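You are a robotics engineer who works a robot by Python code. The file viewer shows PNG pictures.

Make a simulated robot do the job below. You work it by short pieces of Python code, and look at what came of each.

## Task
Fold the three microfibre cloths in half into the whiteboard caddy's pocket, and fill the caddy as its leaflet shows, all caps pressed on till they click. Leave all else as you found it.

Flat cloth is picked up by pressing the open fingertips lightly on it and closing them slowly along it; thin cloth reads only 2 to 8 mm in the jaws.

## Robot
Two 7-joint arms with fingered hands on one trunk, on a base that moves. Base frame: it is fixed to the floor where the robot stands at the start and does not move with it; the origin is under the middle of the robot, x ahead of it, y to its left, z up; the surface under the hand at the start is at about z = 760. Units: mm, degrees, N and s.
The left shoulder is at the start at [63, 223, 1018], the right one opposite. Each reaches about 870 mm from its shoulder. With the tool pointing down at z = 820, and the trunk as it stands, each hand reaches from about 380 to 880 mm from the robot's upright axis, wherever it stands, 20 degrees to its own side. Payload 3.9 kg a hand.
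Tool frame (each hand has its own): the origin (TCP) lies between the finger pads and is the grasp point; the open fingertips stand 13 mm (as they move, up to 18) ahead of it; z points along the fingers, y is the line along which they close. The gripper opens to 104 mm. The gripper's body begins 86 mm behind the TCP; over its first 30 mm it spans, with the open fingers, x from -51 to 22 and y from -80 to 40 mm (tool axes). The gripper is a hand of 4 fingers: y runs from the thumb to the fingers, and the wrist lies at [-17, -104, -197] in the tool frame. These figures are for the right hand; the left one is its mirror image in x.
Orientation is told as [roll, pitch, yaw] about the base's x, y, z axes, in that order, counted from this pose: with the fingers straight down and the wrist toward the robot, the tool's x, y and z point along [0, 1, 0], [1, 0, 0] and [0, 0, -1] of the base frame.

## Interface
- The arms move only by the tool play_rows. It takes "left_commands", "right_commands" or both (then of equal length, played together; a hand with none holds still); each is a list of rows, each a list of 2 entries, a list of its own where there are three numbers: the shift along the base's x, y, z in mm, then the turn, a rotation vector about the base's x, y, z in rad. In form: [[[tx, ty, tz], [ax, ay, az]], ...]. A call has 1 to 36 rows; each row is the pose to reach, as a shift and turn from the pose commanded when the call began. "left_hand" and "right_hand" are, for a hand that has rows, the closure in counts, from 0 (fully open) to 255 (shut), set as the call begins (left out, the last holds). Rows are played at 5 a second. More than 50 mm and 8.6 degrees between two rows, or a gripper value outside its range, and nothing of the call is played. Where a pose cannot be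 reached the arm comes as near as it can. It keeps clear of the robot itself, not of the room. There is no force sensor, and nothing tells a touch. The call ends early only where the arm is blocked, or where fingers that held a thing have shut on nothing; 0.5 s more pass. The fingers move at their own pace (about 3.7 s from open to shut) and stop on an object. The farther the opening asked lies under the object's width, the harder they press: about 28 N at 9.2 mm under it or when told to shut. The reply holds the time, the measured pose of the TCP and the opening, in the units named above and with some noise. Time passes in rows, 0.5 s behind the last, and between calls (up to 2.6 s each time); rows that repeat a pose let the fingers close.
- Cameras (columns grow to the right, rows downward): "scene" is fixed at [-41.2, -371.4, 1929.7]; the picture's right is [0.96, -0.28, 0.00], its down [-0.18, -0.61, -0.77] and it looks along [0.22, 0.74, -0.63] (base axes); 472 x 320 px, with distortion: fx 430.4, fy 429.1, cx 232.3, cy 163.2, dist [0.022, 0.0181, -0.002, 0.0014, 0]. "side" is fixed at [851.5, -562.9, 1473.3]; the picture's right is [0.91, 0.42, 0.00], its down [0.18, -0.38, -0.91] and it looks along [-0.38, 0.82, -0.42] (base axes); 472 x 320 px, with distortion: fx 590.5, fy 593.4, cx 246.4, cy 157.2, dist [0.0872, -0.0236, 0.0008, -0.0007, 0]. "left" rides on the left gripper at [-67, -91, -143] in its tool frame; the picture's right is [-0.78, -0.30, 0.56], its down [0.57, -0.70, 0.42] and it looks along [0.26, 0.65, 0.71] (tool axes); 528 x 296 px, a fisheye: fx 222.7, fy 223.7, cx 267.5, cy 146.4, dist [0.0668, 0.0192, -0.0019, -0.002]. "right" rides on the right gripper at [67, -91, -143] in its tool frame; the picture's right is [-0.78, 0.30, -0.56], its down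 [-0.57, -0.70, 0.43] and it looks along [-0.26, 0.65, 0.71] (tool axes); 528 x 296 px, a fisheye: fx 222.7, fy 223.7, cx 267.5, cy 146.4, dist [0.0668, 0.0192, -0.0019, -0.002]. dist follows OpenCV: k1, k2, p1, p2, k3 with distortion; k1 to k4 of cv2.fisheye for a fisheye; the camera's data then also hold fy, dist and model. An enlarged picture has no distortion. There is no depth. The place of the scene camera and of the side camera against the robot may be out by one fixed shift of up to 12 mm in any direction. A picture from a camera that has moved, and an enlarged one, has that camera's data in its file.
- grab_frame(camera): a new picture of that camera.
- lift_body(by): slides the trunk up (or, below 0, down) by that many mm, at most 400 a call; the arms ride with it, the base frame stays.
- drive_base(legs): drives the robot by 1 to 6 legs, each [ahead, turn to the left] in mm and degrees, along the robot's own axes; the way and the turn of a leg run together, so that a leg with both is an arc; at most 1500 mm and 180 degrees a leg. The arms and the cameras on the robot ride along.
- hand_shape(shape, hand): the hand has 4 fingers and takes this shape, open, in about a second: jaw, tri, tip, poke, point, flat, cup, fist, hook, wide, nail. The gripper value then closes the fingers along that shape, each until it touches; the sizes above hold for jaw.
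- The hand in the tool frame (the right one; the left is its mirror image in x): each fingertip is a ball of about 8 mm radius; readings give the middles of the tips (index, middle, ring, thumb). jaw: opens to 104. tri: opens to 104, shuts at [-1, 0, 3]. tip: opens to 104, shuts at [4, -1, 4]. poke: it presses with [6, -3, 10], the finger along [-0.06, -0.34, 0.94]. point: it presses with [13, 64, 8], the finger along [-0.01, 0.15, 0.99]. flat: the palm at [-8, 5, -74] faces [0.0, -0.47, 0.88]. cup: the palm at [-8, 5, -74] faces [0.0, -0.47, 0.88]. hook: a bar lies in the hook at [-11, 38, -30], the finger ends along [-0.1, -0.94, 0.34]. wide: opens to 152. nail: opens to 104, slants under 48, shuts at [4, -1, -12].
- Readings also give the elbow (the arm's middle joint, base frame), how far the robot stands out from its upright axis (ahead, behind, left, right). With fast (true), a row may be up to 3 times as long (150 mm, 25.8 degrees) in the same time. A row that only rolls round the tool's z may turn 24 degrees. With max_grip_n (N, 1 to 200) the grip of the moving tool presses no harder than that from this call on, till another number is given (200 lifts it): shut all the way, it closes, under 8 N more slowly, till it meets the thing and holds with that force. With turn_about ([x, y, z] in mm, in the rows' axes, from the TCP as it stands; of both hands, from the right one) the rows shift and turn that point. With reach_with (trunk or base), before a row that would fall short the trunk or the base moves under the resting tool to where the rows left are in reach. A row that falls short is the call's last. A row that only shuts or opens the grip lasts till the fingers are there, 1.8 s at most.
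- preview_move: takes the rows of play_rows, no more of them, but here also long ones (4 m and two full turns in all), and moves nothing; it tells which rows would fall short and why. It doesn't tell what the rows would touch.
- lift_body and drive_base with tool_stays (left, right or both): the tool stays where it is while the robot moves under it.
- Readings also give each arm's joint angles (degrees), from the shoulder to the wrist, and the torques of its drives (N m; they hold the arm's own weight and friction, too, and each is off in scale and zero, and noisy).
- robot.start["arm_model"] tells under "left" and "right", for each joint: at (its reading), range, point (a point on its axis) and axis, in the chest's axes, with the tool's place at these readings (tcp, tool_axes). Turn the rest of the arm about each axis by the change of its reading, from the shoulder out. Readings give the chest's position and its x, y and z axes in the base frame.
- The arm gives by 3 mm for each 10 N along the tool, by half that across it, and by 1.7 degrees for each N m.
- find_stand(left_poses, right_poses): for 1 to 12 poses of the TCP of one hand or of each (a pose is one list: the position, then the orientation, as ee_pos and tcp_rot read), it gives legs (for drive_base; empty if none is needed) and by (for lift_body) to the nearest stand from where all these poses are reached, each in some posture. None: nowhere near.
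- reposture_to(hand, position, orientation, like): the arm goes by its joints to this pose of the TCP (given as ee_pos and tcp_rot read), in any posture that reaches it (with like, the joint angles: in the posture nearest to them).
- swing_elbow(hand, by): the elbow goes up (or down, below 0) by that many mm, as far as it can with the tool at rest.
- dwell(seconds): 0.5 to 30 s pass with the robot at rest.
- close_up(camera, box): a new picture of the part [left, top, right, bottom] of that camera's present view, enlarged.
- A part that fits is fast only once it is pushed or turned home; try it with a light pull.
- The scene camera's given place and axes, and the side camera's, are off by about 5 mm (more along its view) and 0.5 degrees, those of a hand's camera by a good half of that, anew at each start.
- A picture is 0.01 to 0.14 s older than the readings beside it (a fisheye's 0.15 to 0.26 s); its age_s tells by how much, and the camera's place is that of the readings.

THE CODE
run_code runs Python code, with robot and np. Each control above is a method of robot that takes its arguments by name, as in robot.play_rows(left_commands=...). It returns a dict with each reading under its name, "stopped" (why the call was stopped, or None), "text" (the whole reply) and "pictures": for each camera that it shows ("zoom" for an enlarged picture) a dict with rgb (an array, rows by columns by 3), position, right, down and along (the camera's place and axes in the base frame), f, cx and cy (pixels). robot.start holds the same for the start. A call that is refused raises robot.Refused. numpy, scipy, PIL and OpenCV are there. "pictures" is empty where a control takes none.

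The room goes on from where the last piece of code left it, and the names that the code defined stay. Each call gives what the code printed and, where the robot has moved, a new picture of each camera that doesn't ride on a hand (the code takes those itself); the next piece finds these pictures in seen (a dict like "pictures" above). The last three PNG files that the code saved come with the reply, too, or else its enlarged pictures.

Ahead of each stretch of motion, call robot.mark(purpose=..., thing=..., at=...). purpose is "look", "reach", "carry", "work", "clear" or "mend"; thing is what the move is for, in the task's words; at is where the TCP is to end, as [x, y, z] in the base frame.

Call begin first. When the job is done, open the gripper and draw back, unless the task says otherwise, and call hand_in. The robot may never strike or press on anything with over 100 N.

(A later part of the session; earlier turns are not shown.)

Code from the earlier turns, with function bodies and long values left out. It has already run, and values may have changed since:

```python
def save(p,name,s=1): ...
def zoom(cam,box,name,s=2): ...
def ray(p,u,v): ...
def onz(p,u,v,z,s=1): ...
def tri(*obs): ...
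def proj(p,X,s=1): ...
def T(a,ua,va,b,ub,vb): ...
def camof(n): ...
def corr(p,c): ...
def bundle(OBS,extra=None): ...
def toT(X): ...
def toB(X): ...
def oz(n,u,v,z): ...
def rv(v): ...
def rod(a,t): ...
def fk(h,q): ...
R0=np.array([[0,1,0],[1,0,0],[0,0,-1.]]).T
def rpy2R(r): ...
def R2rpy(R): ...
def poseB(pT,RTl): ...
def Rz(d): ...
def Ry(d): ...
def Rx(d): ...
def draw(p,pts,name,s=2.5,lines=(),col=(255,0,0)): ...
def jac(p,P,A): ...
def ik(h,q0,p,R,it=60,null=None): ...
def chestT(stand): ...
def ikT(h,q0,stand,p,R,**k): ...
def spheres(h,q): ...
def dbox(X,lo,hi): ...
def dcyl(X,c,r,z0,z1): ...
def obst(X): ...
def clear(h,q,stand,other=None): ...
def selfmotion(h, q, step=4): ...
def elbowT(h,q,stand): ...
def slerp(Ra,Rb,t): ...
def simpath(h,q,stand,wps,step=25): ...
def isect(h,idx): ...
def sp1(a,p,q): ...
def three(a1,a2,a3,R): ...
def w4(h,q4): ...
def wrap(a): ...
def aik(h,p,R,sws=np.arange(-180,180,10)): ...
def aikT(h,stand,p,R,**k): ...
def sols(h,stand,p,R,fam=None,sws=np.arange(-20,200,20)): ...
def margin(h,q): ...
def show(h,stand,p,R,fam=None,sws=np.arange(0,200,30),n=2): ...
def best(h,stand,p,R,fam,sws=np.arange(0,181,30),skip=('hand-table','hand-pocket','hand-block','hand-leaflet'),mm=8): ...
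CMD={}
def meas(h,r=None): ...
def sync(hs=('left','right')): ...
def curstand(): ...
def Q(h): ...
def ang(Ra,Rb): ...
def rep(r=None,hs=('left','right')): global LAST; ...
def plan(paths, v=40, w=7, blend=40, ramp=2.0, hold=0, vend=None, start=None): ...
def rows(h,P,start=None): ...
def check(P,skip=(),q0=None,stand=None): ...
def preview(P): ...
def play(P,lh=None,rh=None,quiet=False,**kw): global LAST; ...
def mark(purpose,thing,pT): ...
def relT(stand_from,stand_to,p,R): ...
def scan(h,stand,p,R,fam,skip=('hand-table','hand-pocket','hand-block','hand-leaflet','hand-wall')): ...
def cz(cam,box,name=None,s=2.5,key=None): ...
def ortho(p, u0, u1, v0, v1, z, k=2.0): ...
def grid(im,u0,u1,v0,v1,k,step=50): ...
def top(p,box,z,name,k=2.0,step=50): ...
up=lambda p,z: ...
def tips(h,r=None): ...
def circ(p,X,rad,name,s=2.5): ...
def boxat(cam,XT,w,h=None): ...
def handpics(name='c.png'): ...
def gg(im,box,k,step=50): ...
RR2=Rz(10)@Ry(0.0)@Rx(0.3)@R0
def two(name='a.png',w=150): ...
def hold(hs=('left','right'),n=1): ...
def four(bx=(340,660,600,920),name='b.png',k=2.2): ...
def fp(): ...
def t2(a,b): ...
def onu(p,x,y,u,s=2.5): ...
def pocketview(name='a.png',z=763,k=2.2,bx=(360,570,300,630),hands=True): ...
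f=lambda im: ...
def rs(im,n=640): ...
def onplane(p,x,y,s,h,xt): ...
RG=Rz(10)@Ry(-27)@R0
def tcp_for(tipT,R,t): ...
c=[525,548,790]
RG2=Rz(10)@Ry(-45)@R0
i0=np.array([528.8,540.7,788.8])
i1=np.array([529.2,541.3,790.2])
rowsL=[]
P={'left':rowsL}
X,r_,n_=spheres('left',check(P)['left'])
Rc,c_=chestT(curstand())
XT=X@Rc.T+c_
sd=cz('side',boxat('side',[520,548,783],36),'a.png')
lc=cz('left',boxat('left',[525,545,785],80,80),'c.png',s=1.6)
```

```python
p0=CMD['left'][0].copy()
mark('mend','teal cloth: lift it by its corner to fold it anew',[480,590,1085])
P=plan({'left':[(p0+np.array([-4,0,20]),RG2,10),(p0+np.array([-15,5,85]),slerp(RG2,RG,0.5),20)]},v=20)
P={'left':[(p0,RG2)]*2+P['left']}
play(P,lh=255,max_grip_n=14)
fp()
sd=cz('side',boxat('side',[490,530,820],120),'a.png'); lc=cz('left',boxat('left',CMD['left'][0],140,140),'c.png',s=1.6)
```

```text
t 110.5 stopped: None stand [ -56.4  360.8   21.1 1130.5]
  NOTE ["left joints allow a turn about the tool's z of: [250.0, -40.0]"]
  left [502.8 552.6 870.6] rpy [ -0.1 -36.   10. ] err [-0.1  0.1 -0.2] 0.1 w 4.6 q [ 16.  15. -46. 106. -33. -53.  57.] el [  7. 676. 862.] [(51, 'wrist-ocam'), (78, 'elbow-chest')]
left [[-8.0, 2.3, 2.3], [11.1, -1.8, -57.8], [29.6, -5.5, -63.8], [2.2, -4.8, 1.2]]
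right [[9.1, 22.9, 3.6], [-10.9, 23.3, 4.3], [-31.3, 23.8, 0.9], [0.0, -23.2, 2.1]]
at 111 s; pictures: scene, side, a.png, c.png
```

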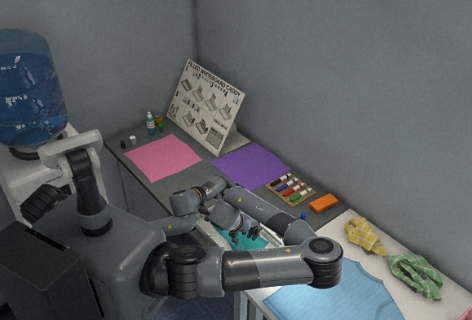

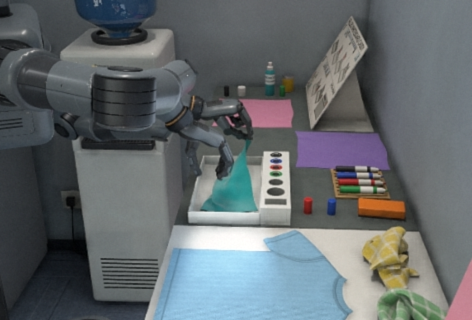

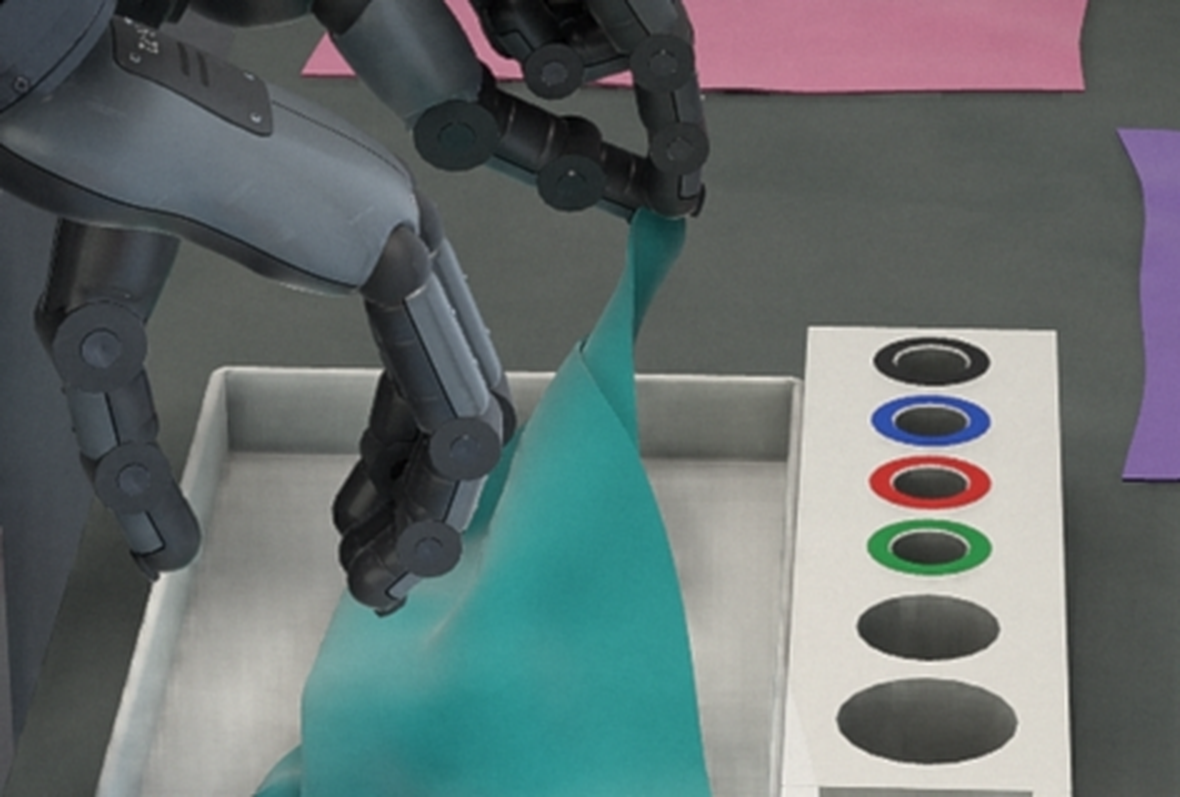

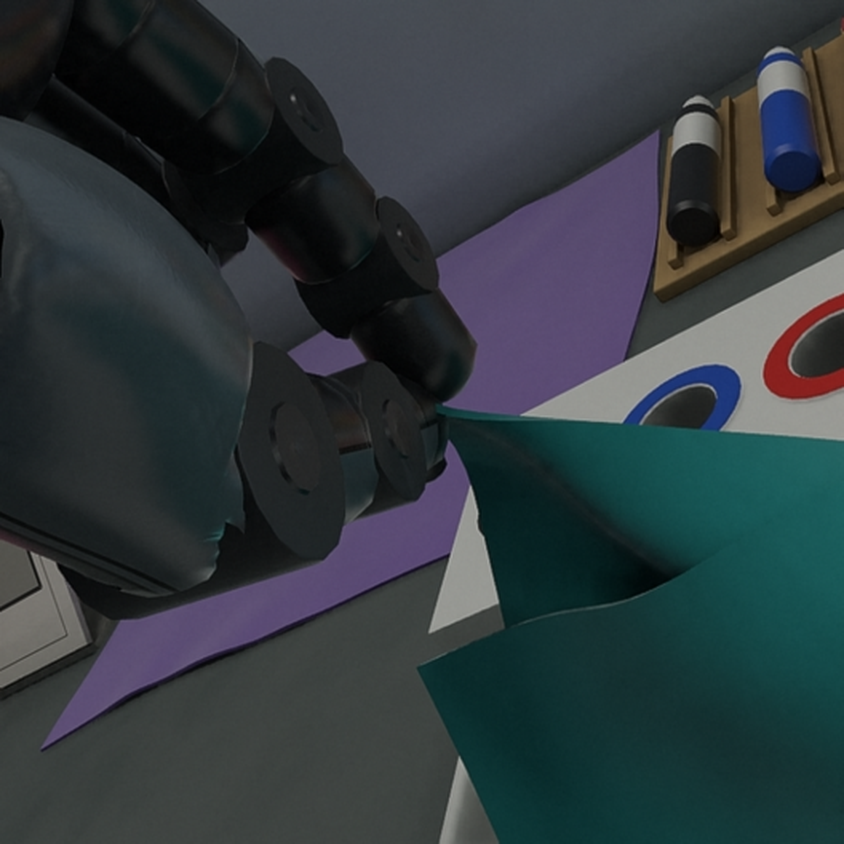

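```python
RG3=Rz(10)@Ry(-30)@R0
P=plan({'left':[([490,585,980],RG3,30),([480,600,1105],RG3,30)]},v=30)
check(P); ok=preview(P)
if ok:
    play(P)
    sd=cz('side',boxat('side',[480,580,930],260),'a.png'); sc=cz('scene',boxat('scene',[480,580,930],200),'b.png'); handpics('c.png')
```

```text
sim left rows 10 err 0.0 margin 21 q [ 42.  13. -28. 123.  -1. -92.  34.] el [129. 699. 938.] [(25, 'cam-ocam', 2), (76, 'cap-ocam', 5), (80, 'elbow-chest', 0), (97, 'cam-ocap', 6)]
  preview: every row is in reach
t 113.0 stopped: None stand [ -56.7  360.8   21.1 1130.6]
  NOTE ["left joints allow a turn about the tool's z of: [240.0, -60.0]"]
  left [ 479.6  599.7 1105. ] rpy [ -0.1 -29.8  10.3] err [-0.4 -0.3  0. ] 0.3 w 4.1 q [ 42.  13. -27. 123.  -1. -92.  34.] el [130. 696. 937.] [(126, 'elbow-chest'), (128, 'cam-ocap')]
at 114 s; pictures: scene, side, a.png, b.png, c.png
```

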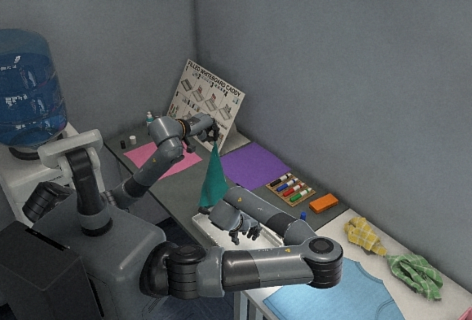

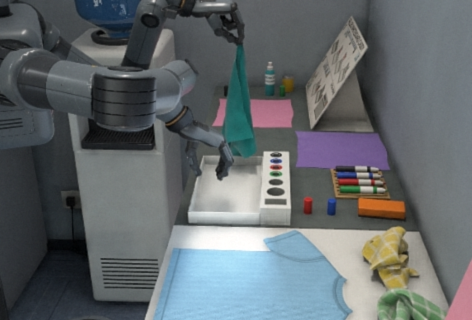

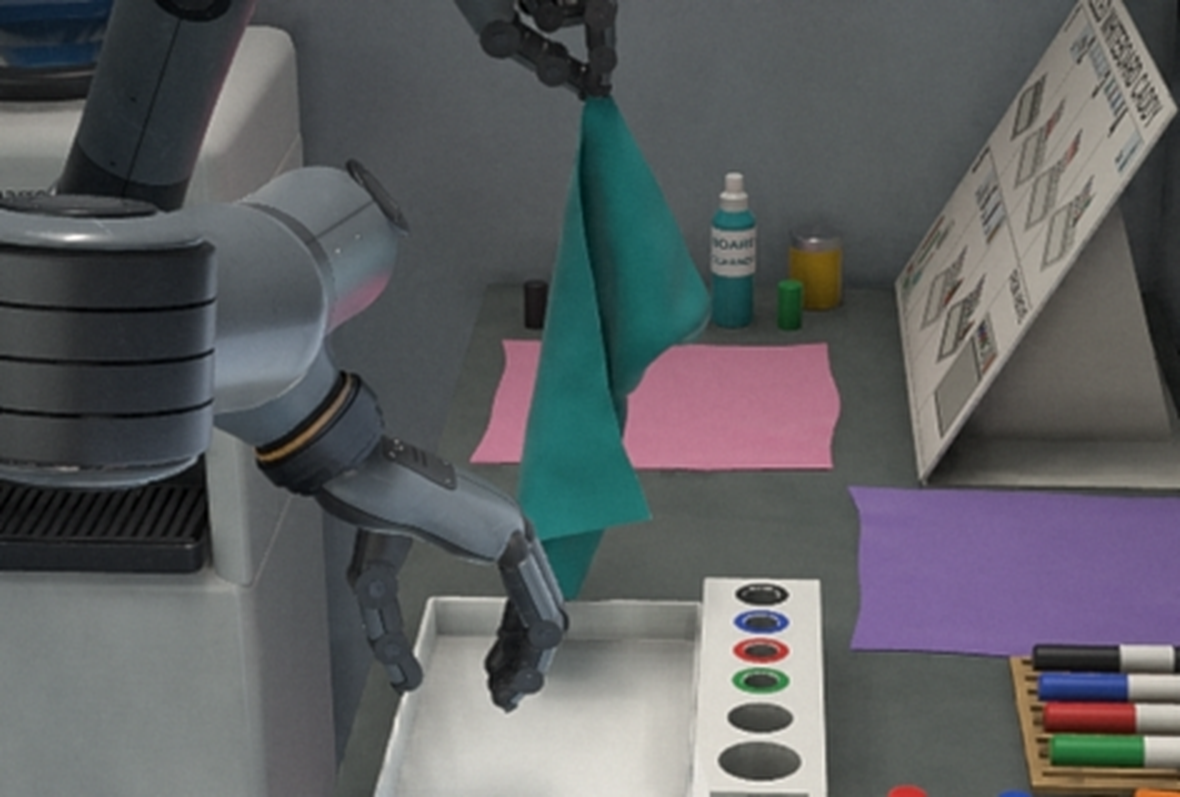

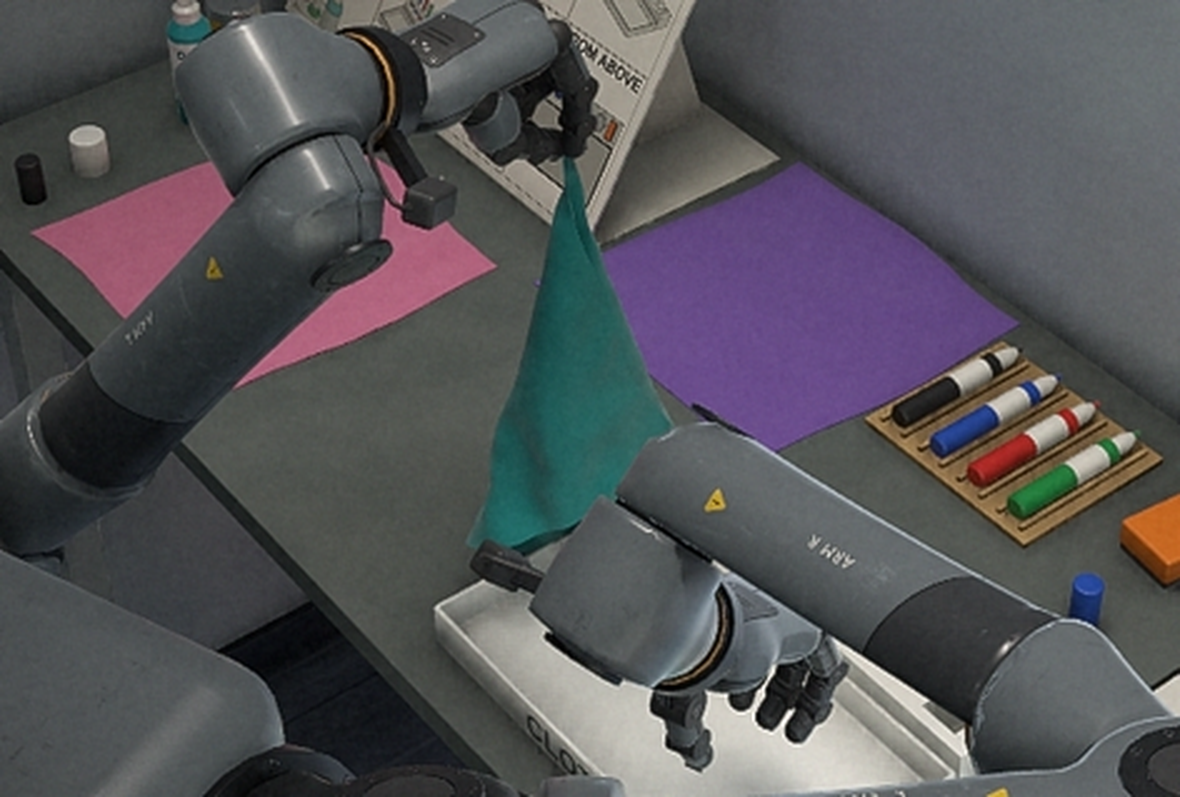

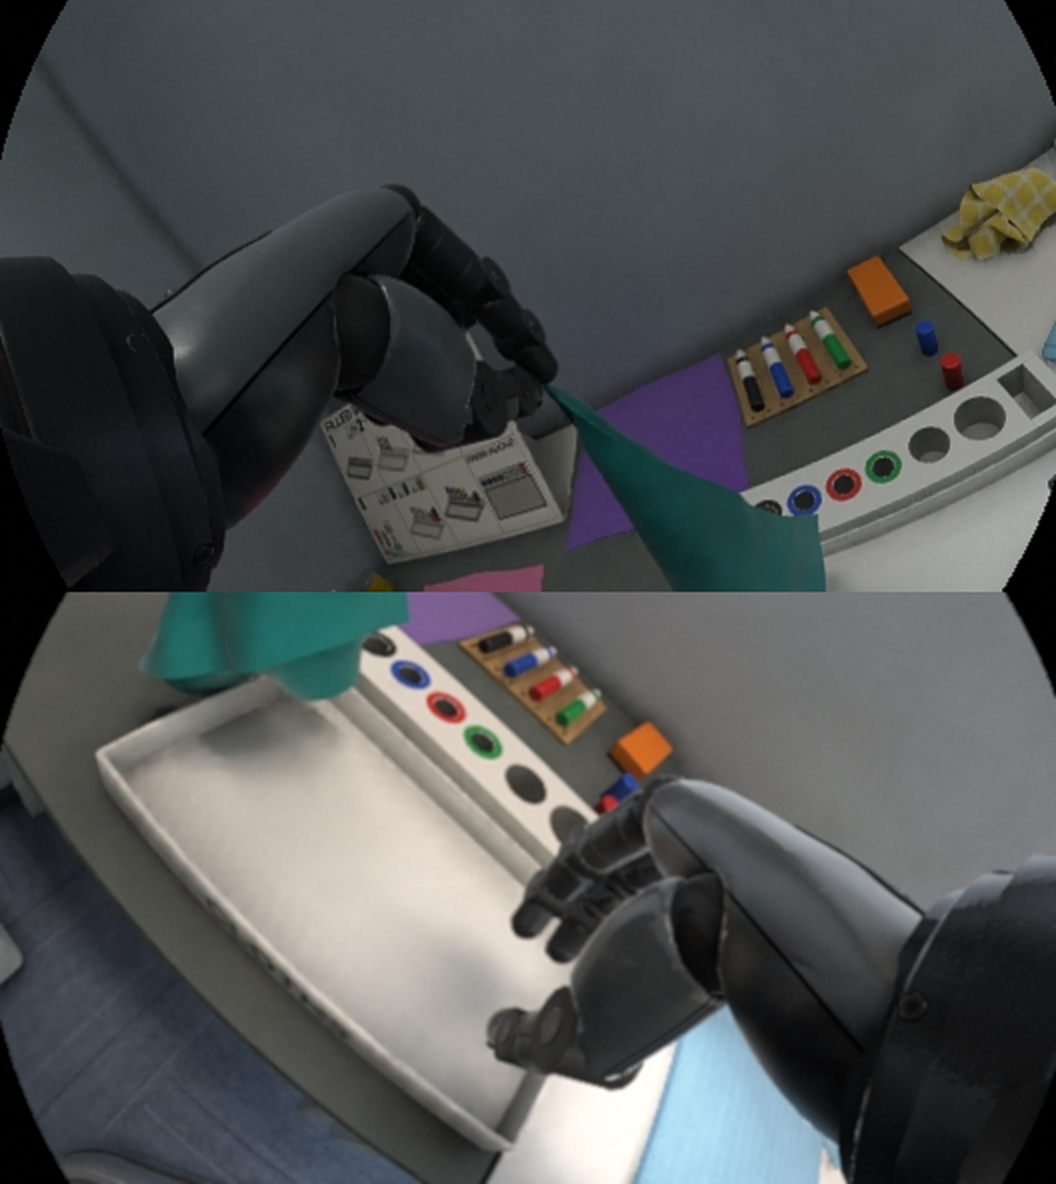

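```python
sd=cz('side',boxat('side',[490,580,930],220),'a.png'); sc=cz('scene',boxat('scene',[490,580,900],140),'b.png')
lc=cz('left',[230,130,470,296],'c.png',s=2); rc=cz('right',[40,0,240,120])
```

```text
at 117 s; pictures: a.png, b.png, c.png
```

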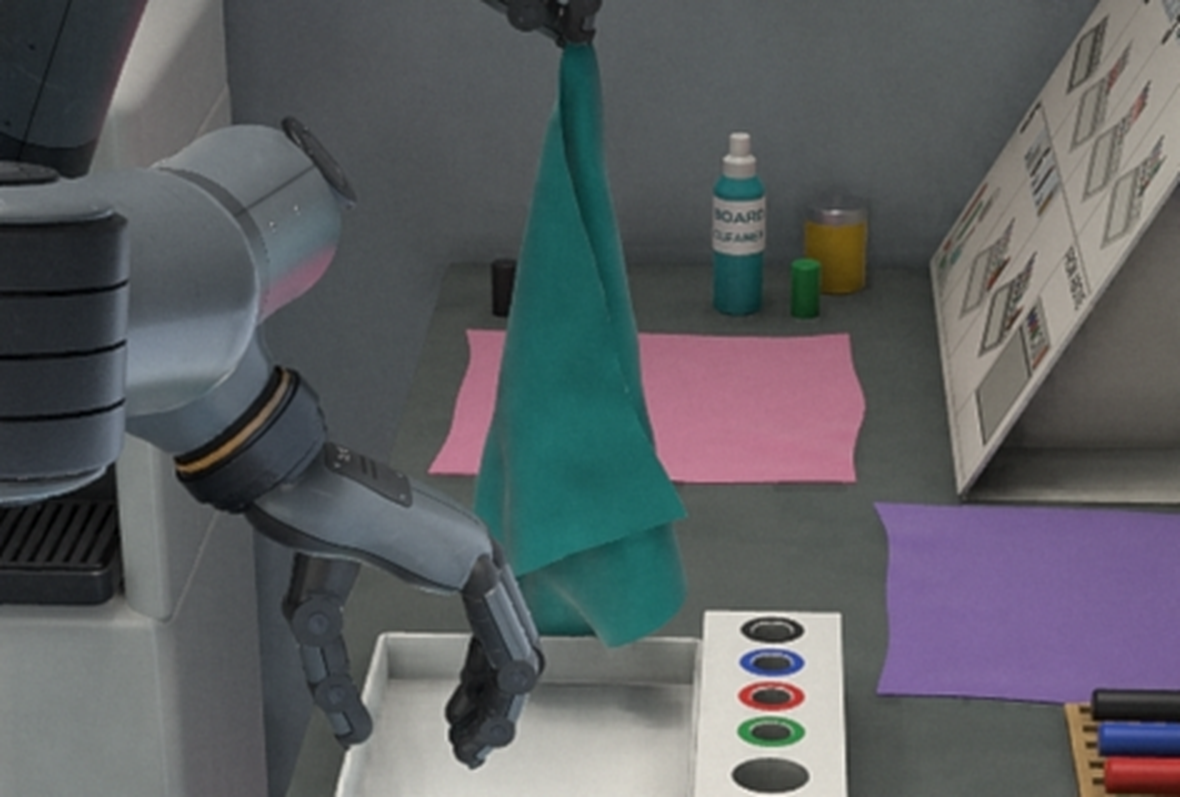

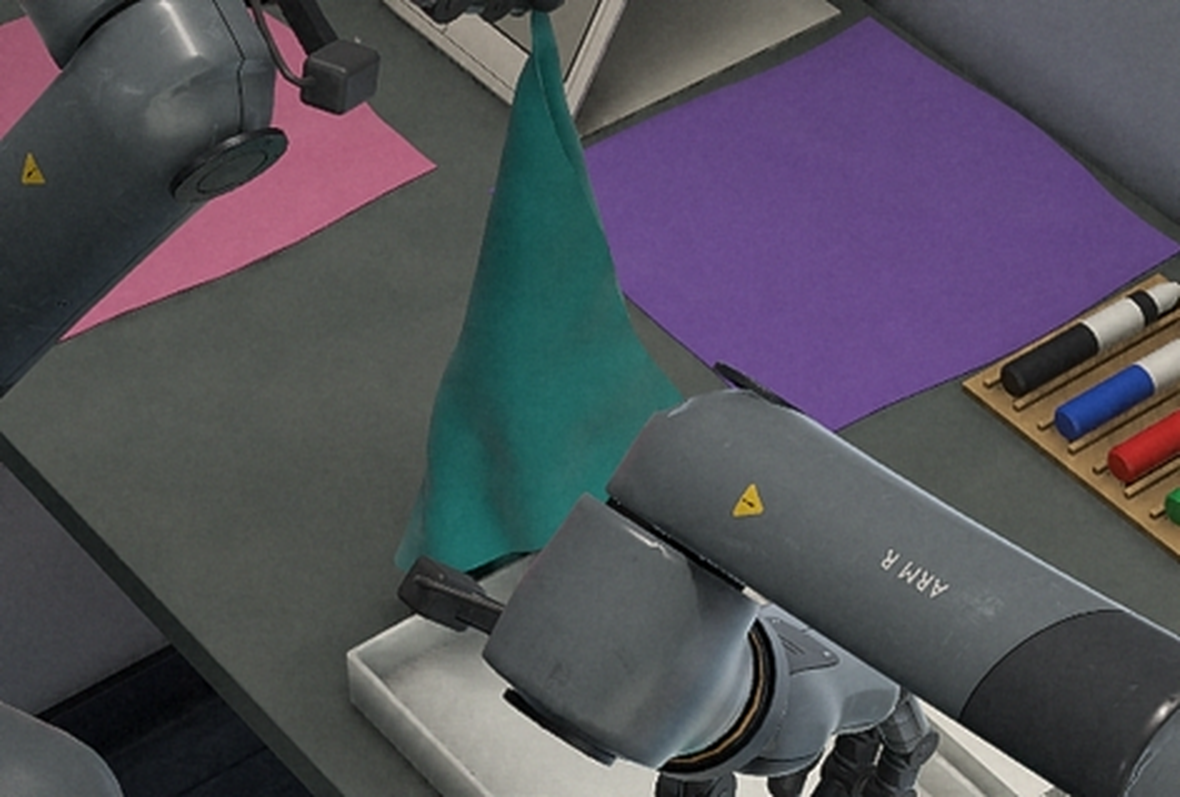

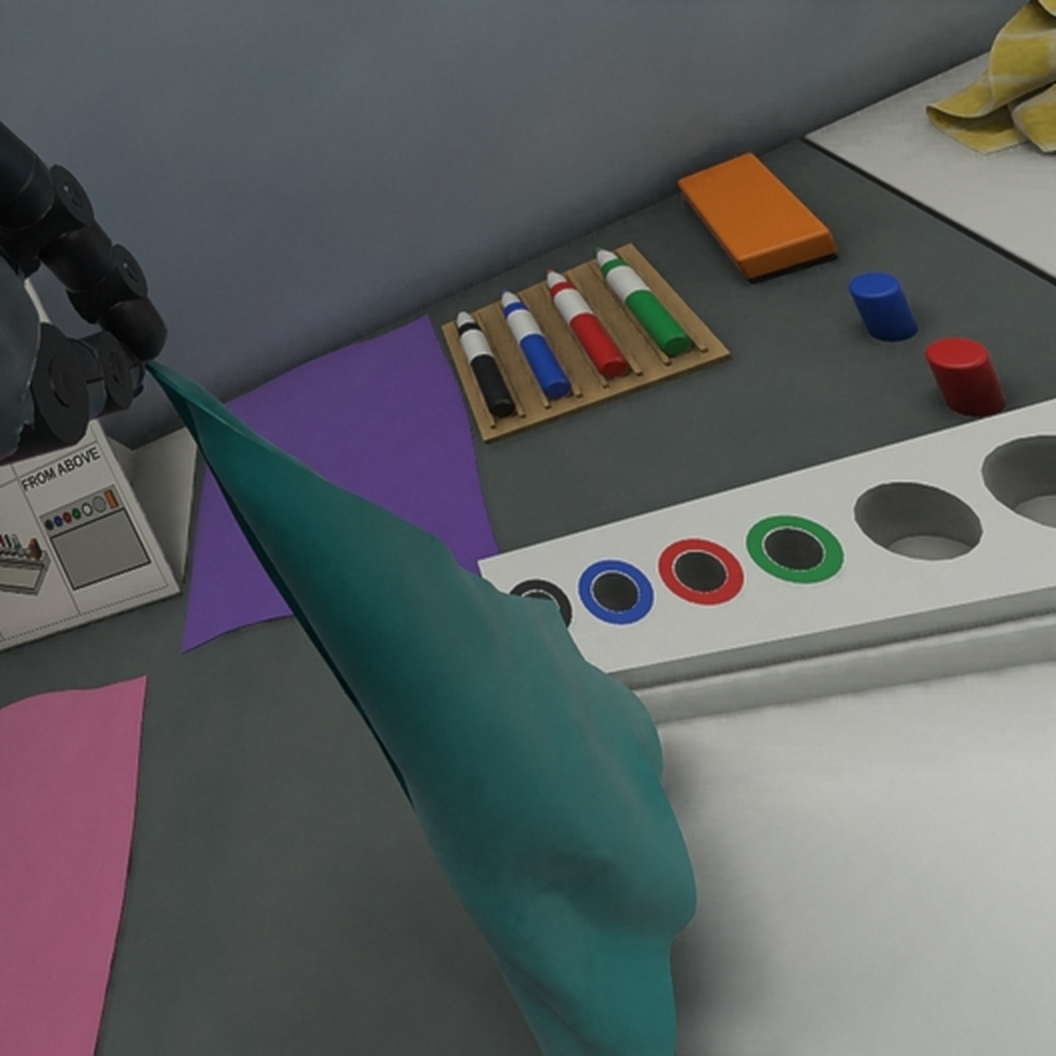

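```python
X,e=tri((sd,686,517,2.5),(lc,553,600,2)); print(toT(X),e)
c=toT(X)
sd=cz('side',boxat('side',c-np.array([25,0,15]),100),'a.png'); rc=cz('right',[60,0,240,90],'b.png',s=2); lc=cz('left',boxat('left',c,60,60),'c.png',s=1.6)
print(proj(rc,X,2), np.linalg.norm(c-CMD['left'][0]))
```

```text
[536.7 572.4 872.6] [0.3, 0.3]
[[844.1 392.1]] 240.8045290521298
at 117 s; pictures: a.png, b.png, c.png
```

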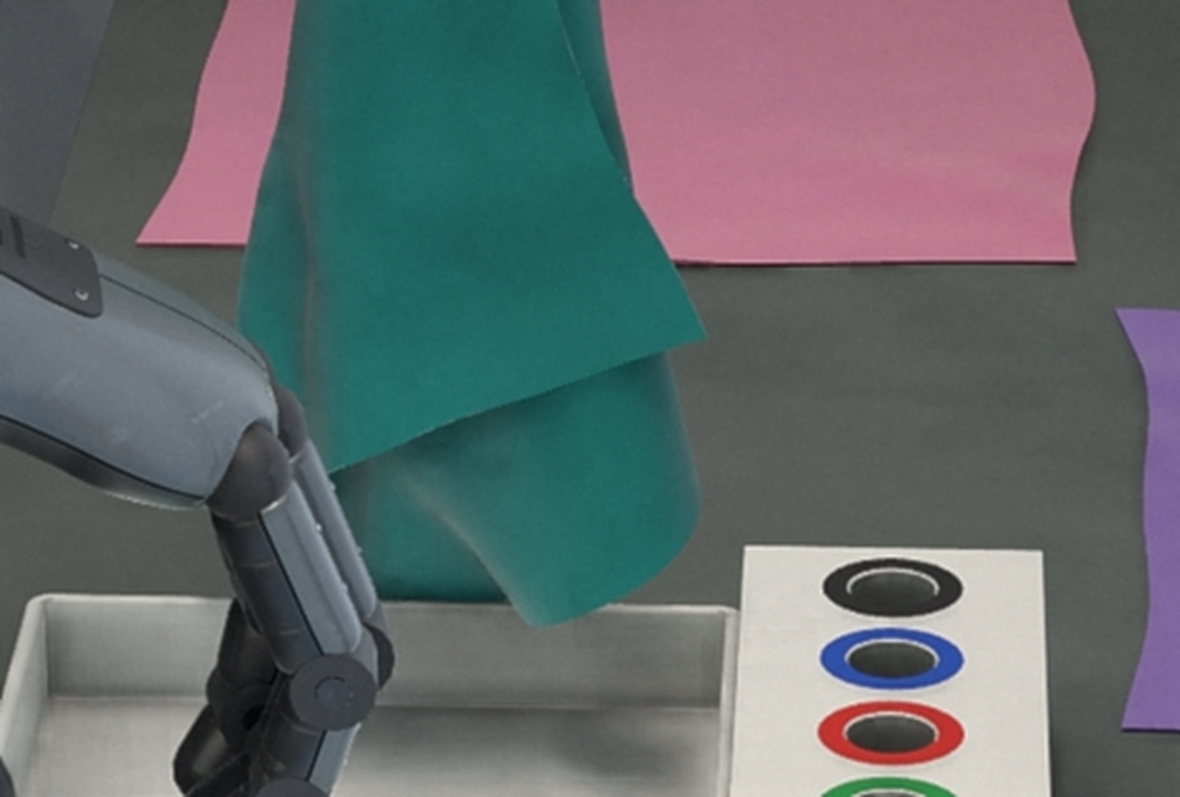

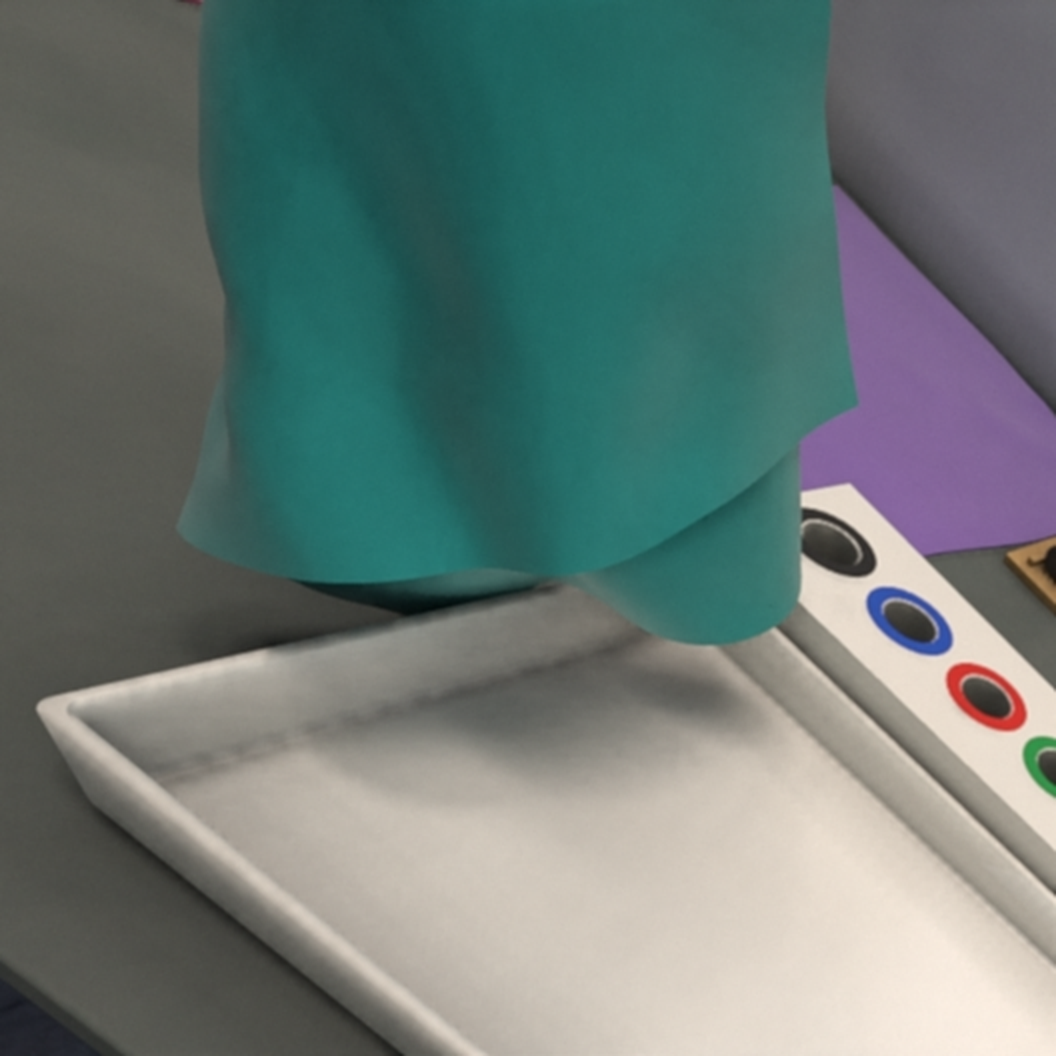

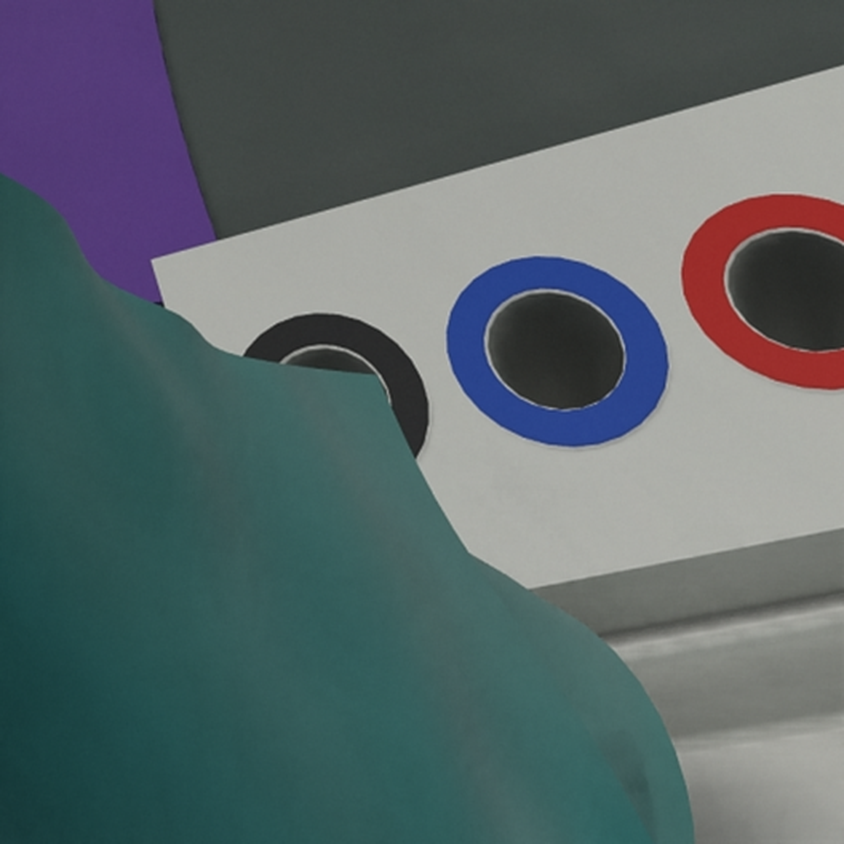

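```python
def dens(pts,n=20):
    pts=np.array(pts,float); return np.vstack([np.linspace(a,b,n,endpoint=False) for a,b in zip(pts[:-1],pts[1:])]+[pts[-1:]])
def curve3(pA,ptsA,sA,pB,ptsB,sB):
    B=dens(ptsB); out=[]
    for a in ptsA:
        best=min((tri((pA,*a,sA),(pB,*b,sB)) for b in B),key=lambda t:t[1][0]); out.append(np.r_[toT(best[0]).round(1),best[1][0]])
    return np.array(out)
X,e=tri((sd,705,339,2.5),(rc,858,404,2)); print('corner R',toT(X),e)
X,e=tri((sd,705,339,2.5),(lc,380,375,1.6)); print('corner L',toT(X),e)
print('E1',curve3(sd,[(685,295),(660,245),(636,197),(595,110),(558,5)],2.5,rc,[(858,404),(845,340),(835,230),(826,120),(830,0)],2))
print('E2',curve3(sd,[(666,351),(600,373),(500,408),(420,437),(335,470)],2.5,rc,[(858,404),(803,437),(730,500),(660,548),(590,572),(500,570),(350,583),(250,565)],2))
print('lobe',curve3(sd,[(690,535),(650,585),(600,610),(545,626)],2.5,rc,[(802,590),(780,625),(720,645),(660,635),(610,603),(570,578)],2))
```

```text
corner R [536.9 568.  873.6] [0.6, 0.6]
corner L [536.8 571.6 872.6] [0.2, 0.2]
E1 [[532.6 571.2 883.2   0.1]
 [527.  572.7 894.6   0.2]
 [521.6 573.  905.3   0.2]
 [512.7 574.7 925.1   0.1]
 [504.7 574.1 946.6   2.5]]
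E2 [[528.6 566.  872.3   0.1]
 [514.2 565.1 867.1   0.1]
 [492.3 560.8 860.1   0. ]
 [474.9 558.9 853.7   0. ]
 [455.6 563.  843.5   0.1]]
lobe [[531.7 565.  823.1   5.3]
 [525.3 561.5 817.4   0.1]
 [514.3 559.2 812.2   0.1]
 [499.5 610.2 783.8   0. ]]
at 117 s; pictures: none, as the robot has not moved
```

```python
RC=Rz(50)@Rx(40)@R0
print(RC.T.round(2))
idxR=np.array([8.2,15.6,4.0]); thR=np.array([0,-18.6,2.4])
pPre=tcp_for([560,583,879],RC,idxR); print(pPre,pPre+RC@thR)
P=plan({'right':[([535,470,893],slerp(RR2,RC,0.65)),(pPre,RC)]},v=30,w=6)
q=check(P); ok=preview(P)
P2=plan({'right':[(tcp_for([528,583,879],RC,idxR),RC)]},start={'right':(pPre,RC)}); check(P2,q0=q)
```

```text
[[-0.6  0.5  0.6]
 [ 0.6  0.8  0. ]
 [-0.5  0.4 -0.8]]
[556.8 565.4 876.8] [543.6 552.1 875. ]
  sim right rows 11 err 357.5 margin 2 q [  31.   56.  -31.   76.  -82.   48. -170.] el [ 311.   31. 1005.] [(20, 'hand-block', 9), (58, 'hand-table', 9), (79, 'hand-pocket', 9), (133, 'cap-ocam', 0)]
  preview: right hand would fall short: row 9, 10, 11 (row 9: joint 7 at its end (1 is at the shoulder); short by 13.0 mm and 3.0 degrees; another posture of the arm reaches the last pose; with reach_with the robot looks for a place from which the rows are in reach)
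  sim right rows 2 err 879.5 margin 2 q [  58.   92. -101.   76.  -25.   11. -170.] el [ 285.  -40. 1161.] [(84, 'hand-table', 1), (192, 'hand-wall', 1), (217, 'hand-block', 0), (243, 'hand-pocket', 0)]
at 117 s; pictures: scene, side
```

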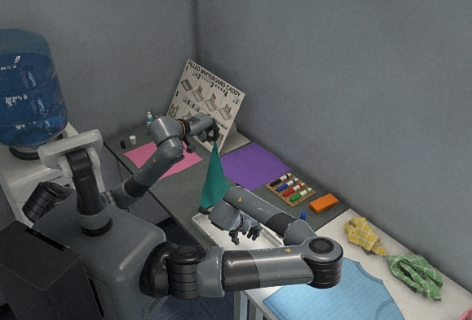

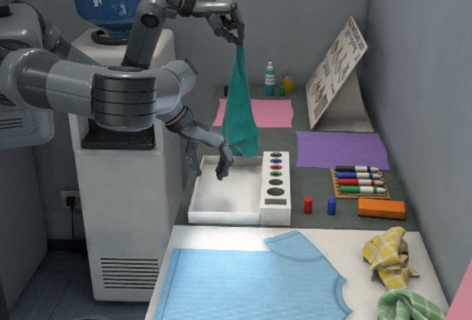

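```python
for h in('left','right'): print(h,[j['range'] for j in robot.start['arm_model'][h]['joints']] if 'joints' in robot.start['arm_model'][h] else robot.start['arm_model'][h])
for yaw in (35,50,65):
  for g in (15,25,35):
    for al in (0,):
        R=Rz(yaw)@Ry(-al)@Rx(g)@R0; p=tcp_for([560,583,879],R,idxR)
        P=plan({'right':[([535,470,893],slerp(RR2,R,0.65)),(p,R)]},v=30,w=6); print(yaw,g,al,end=''); check(P)
```

```text
left {'at': [-20.32, 64.2, 56.29, 131.29, 81.56, -95.89, 15.78], 'range': [[-66.0, 170.0], [-23.0, 147.0], [-147.0, 147.0], [2.0, 144.0], [-164.0, 164.0], [-115.0, 115.0], [-172.0, 172.0]], 'point': [[69.9, 153.4, 0.1], [62.7, 222.5, 1.3], [42.2, 299.5, -32.9], [16.1, 492.1, -97.0], [102.2, 491.7, -23.7], [278.6, 490.2, 138.7], [311.6, 490.5, 94.7]], 'axis': [[0.0, -0.9553, -0.2957], [0.9378, 0.1027, -0.3316], [0.2368, -0.8878, 0.3946], [0.6393, -0.1635, -0.7514], [-0.7059, 0.2626, -0.6578], [-0.2078, -0.9646, -0.1621], [-0.601, -0.0048, 0.7992]], 'slides': [False, False, False, False, False, False, False], 'tcp': [383.0, 474.2, -57.9], 'tool_axes': [[-0.0099, 1.0, -0.0014], [1.0, 0.0099, -0.001], [-0.001, -0.0014, -1.0]]}
right {'at': [93.86, 41.29, -64.15, 99.06, -114.14, 91.35, -104.58], 'range': [[-66.0, 170.0], [-23.0, 147.0], [-147.0, 147.0], [2.0, 144.0], [-164.0, 164.0], [-115.0, 115.0], [-172.0, 172.0]], 'point': [[69.9, -153.7, 0.1], [90.4, -216.7, 21.0], [169.4, -249.0, 36.6], [363.8, -296.9, 78.8], [412.8, -198.0, 103.1], [409.3, 41.8, 105.6], [442.4, 41.5, 61.7]], 'axis': [[0.0, -0.9554, 0.2954], [0.0675, -0.2947, -0.9532], [0.9107, -0.372, 0.1795], [-0.2384, -0.1186, 0.9639], [0.1897, 0.9677, 0.166], [-0.7716, 0.2515, -0.5843], [0.6025, -0.0056, -0.7981]], 'slides': [False, False, False, False, False, False, False], 'tcp': [513.9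, 57.4, -91.0], 'tool_axes': [[0.0032, 1.0, -0.0046], [1.0, -0.0032, 0.0009], [0.0009, -0.0046, -1.0]]}
35 15 0  sim right rows 10 err 0.0 margin 14 q [  72.   51.  -72.   81. -103.   45. -141.] el [ 390.  134. 1118.] [(109, 'cam-ohand', 9), (125, 'wrist-ocam', 3), (128, 'cap-ocam', 0), (129, 'cam-ocam', 4)]
35 25 0  sim right rows 10 err 0.0 margin 14 q [  67.   53.  -70.   79.  -92.   38. -149.] el [ 384.  117. 1101.] [(121, 'hand-block', 9), (123, 'cam-ohand', 9), (130, 'cap-ocam', 0), (131, 'cam-ocam', 3)]
35 35 0  sim right rows 10 err 0.1 margin 12 q [  61.   53.  -67.   77.  -78.   33. -160.] el [ 376.  106. 1076.] [(109, 'hand-block', 9), (132, 'cap-ocam', 0), (132, 'hand-pocket', 9), (134, 'cam-ocam', 3)]
50 15 0  sim right rows 10 err 0.1 margin 0 q [  69.   50.  -70.   74.  -85.   44. -172.] el [ 389.  138. 1104.] [(124, 'cam-ohand', 9), (130, 'cap-ocam', 0), (131, 'hand-block', 9), (132, 'wrist-ocam', 2)]
50 25 0  sim right rows 10 err 519.6 margin 2 q [  16.   20.   15.   77. -139.   87. -170.] el [233. 125. 882.] [(-5, 'hand-block', 9), (8, 'hand-table', 9), (30, 'hand-pocket', 9), (129, 'elbow-chest', 9)]
50 35 0  sim right rows 11 err 95.0 margin 0 q [  50.   44.  -44.   74.  -88.   53. -172.] el [ 363.  122. 1024.] [(111, 'hand-block', 8), (132, 'cap-ocam', 0), (135, 'hand-pocket', 0), (137, 'cam-ocam', 3)]
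65 15 0  sim right rows 11 err 116.2 margin 11 q [  71.   52.  -74.   85.  -97.   42. -161.] el [ 388.  128. 1115.] [(122, 'hand-block', 10), (127, 'wrist-ohand', 10), (131, 'cap-ocam', 0), (135, 'hand-pocket', 0)]
65 25 0  sim right rows 12 err 544.3 margin 0 q [  53.   65.  -55.   97.  -88.   45. -166.] el [ 352.   44. 1088.] [(36, 'hand-block', 8), (55, 'hand-pocket', 8), (70, 'hand-table', 8), (130, 'cam-ocam', 11)]
65 35 0  sim right rows 13 err 183.6 margin 1 q [  44.   57.  -40.   92.  -88.   57. -171.] el [ 345.   57. 1040.] [(132, 'cap-ocam', 0), (133, 'hand-block', 5), (134, 'hand-pocket', 0), (135, 'cam-ocam', 12)]
at 117 s; pictures: none, as the robot has not moved
```

```python
for yaw in (42,50):
  for g in (15,30):
    for al in (-20,-10,15,30):
        R=Rz(yaw)@Ry(-al)@Rx(g)@R0; p=tcp_for([560,583,879],R,idxR)
        P=plan({'right':[([535,470,893],slerp(RR2,R,0.65)),(p,R),(p+[-30,0,0],R)]},v=30,w=6); print(yaw,g,al,end=''); check(P)
```

```text
42 15 -20  sim right rows 11 err 0.0 margin 10 q [  76.   42.  -71.   65.  -87.   65. -158.] el [ 395.  187. 1117.] [(78, 'cam-ohand', 10), (118, 'wrist-ocam', 2), (128, 'cap-ocam', 0), (129, 'cam-ocam', 4)]
42 15 -10  sim right rows 11 err 0.0 margin 14 q [  73.   48.  -71.   76.  -92.   54. -153.] el [ 393.  152. 1117.] [(90, 'cam-ohand', 10), (123, 'wrist-ocam', 2), (129, 'cam-ocam', 4), (129, 'cap-ocam', 0)]
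42 15 15  sim right rows 11 err 0.1 margin 13 q [  69.   59.  -75.   95. -120.   29. -130.] el [ 380.   96. 1121.] [(124, 'hand-block', 9), (129, 'cap-ocam', 0), (135, 'hand-pocket', 0), (139, 'wrist-ocam', 2)]
42 15 30  sim right rows 12 err 0.0 margin 5 q [  60.   60.  -68.  105. -159.   25. -103.] el [ 367.   73. 1090.] [(112, 'hand-block', 10), (125, 'hand-pocket', 10), (130, 'cap-ocam', 0), (154, 'cam-ocam', 4)]
42 30 -20  sim right rows 11 err 0.1 margin 8 q [  69.   44.  -68.   64.  -75.   60. -161.] el [ 391.  162. 1094.] [(104, 'cam-ohand', 10), (116, 'hand-block', 9), (129, 'cam-ocam', 2), (130, 'wrist-ocam', 1)]
42 30 -10  sim right rows 11 err 0.1 margin 7 q [  66.   50.  -68.   74.  -77.   48. -161.] el [ 385.  130. 1090.] [(114, 'cam-ohand', 10), (117, 'hand-block', 9), (130, 'cam-ocam', 3), (131, 'cap-ocam', 0)]
42 30 15  sim right rows 11 err 56.7 margin 0 q [  46.   53.  -53.   87.  -92.   27. -168.] el [ 349.   78. 1028.] [(105, 'hand-block', 8), (125, 'hand-pocket', 10), (132, 'cap-ocam', 0), (143, 'cam-ocam', 3)]
42 30 30  sim right rows 12 err 0.1 margin 12 q [  63.   61.  -78.   92. -126.   -2. -125.] el [ 369.   74. 1100.] [(95, 'hand-block', 10), (109, 'hand-pocket', 10), (132, 'cap-ocam', 0), (138, 'hand-table', 10)]
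50 15 -20  sim right rows 11 err 29.6 margin 1 q [  76.   40.  -71.   61.  -83.   66. -169.] el [ 395.  196. 1115.] [(81, 'cam-ohand', 10), (120, 'wrist-ocam', 2), (129, 'cap-ocam', 0), (130, 'cam-ocam', 4)]
50 15 -10  sim right rows 11 err 0.0 margin 2 q [  73.   47.  -71.   72.  -86.   55. -166.] el [ 393.  157. 1113.] [(96, 'cam-ohand', 10), (125, 'wrist-ocam', 2), (128, 'cam-ocam', 3), (129, 'cap-ocam', 0)]
50 15 15  sim right rows 11 err 0.1 margin 6 q [  69.   59.  -77.   90.  -97.   22. -158.] el [ 379.   94. 1118.] [(124, 'hand-block', 9), (130, 'cap-ocam', 0), (135, 'hand-pocket', 0), (143, 'cam-ocam', 3)]
50 15 30  sim right rows 12 err 0.1 margin 12 q [  63.   61.  -73.   98. -139.   11. -123.] el [ 370.   74. 1103.] [(111, 'hand-block', 10), (125, 'hand-pocket', 10), (131, 'cap-ocam', 0), (154, 'cam-ofore', 3)]
50 30 -20  sim right rows 11 err 140.0 margin 1 q [  56.   29.  -33.   57. -103.   80. -171.] el [ 369.  201. 1020.] [(58, 'hand-block', 9), (87, 'hand-pocket', 9), (103, 'hand-table', 9), (109, 'cam-ohand', 10)]
50 30 -10  sim right rows 11 err 202.1 margin 1 q [  55.   41.  -46.   67.  -89.   62. -171.] el [ 372.  147. 1035.] [(87, 'hand-block', 9), (117, 'hand-pocket', 9), (130, 'cam-ohand', 10), (132, 'cam-ocam', 3)]
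50 30 15  sim right rows 12 err 457.3 margin 0 q [  34.   69.  -46.   90.  -82.   23. -172.] el [ 306.   -4. 1054.] [(96, 'hand-block', 8), (125, 'hand-pocket', 11), (132, 'cap-ocam', 0), (136, 'hand-table', 10)]
50 30 30  sim right rows 13 err 38.6 margin 12 q [  80.   59.  -99.   87. -132.  -15. -108.] el [ 385.  109. 1156.] [(93, 'hand-block', 11), (109, 'hand-pocket', 11), (133, 'cap-ocam', 0), (138, 'hand-table', 11)]
at 117 s; pictures: none, as the robot has not moved
```

```python
RC=Rz(43)@Rx(22)@R0
idxR=np.array([8.2,19.5,4.0]); thR=np.array([0,-22.5,2.4])
pPre=tcp_for([556,582,879],RC,idxR); print(pPre,pPre+RC@thR)
P=plan({'right':[([500,430,885],slerp(RR2,RC,0.5),22),([545,510,882],slerp(RR2,RC,0.95),18),(pPre,RC,14)]},v=30,w=6)
q=check(P); ok=preview(P); print(len(P['right']))
if ok:
    mark('mend','teal cloth: the next corner',tcp_for([528,580,879],RC,idxR))
    r=robot.hand_shape(shape='tip',hand='right'); LAST=r
    play(P,rh=193)
    fp(); print(np.array([toT(t) for t in tips('right')]))
    c=[535,570,880]
    sd=cz('side',boxat('side',c,70),'a.png'); rc=cz('right',boxat('right',c,110,110),'b.png',s=1.6); lc=cz('left',boxat('left',c,70,70),'c.png',s=1.6)
```

```text
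[547.9 562.  879.6] [530.9 547.4 877.4]
  sim right rows 15 err 0.0 margin 10 q [  68.   53.  -71.   78.  -84.   39. -162.] el [ 385.  120. 1102.] [(124, 'hand-block', 14), (127, 'cam-ohand', 14), (132, 'cap-ocam', 0), (135, 'hand-pocket', 0)]
  preview: every row is in reach
15
t 120.9 stopped: None stand [ -56.7  361.    21.1 1131.1]
  NOTE ["right joints allow a turn about the tool's z of: [70.0, 0.0]"]
  right [547.8 562.  879.2] rpy [22.1  0.3 42.7] err [-0.1 -0.  -0.4] 0.4 w 22.7 q [  67.   53.  -70.   78.  -85.   40. -162.] el [ 385.  121. 1101.] [(125, 'hand-block'), (127, 'cam-ohand')]
left [[-6.7, 0.5, 1.1], [11.1, -1.8, -57.8], [29.6, -5.5, -63.8], [3.9, -2.4, 0.3]]
right [[7.1, 18.8, 3.7], [-10.9, -3.1, -44.1], [-29.0, -6.8, -53.9], [0.3, -20.9, 2.1]]
[[556.2 580.6 878.3]
 [563.8 540.4 916. ]
 [574.9 522.9 918.3]
 [531.7 548.6 877.5]]
at 121 s; pictures: scene, side, a.png, b.png, c.png
```

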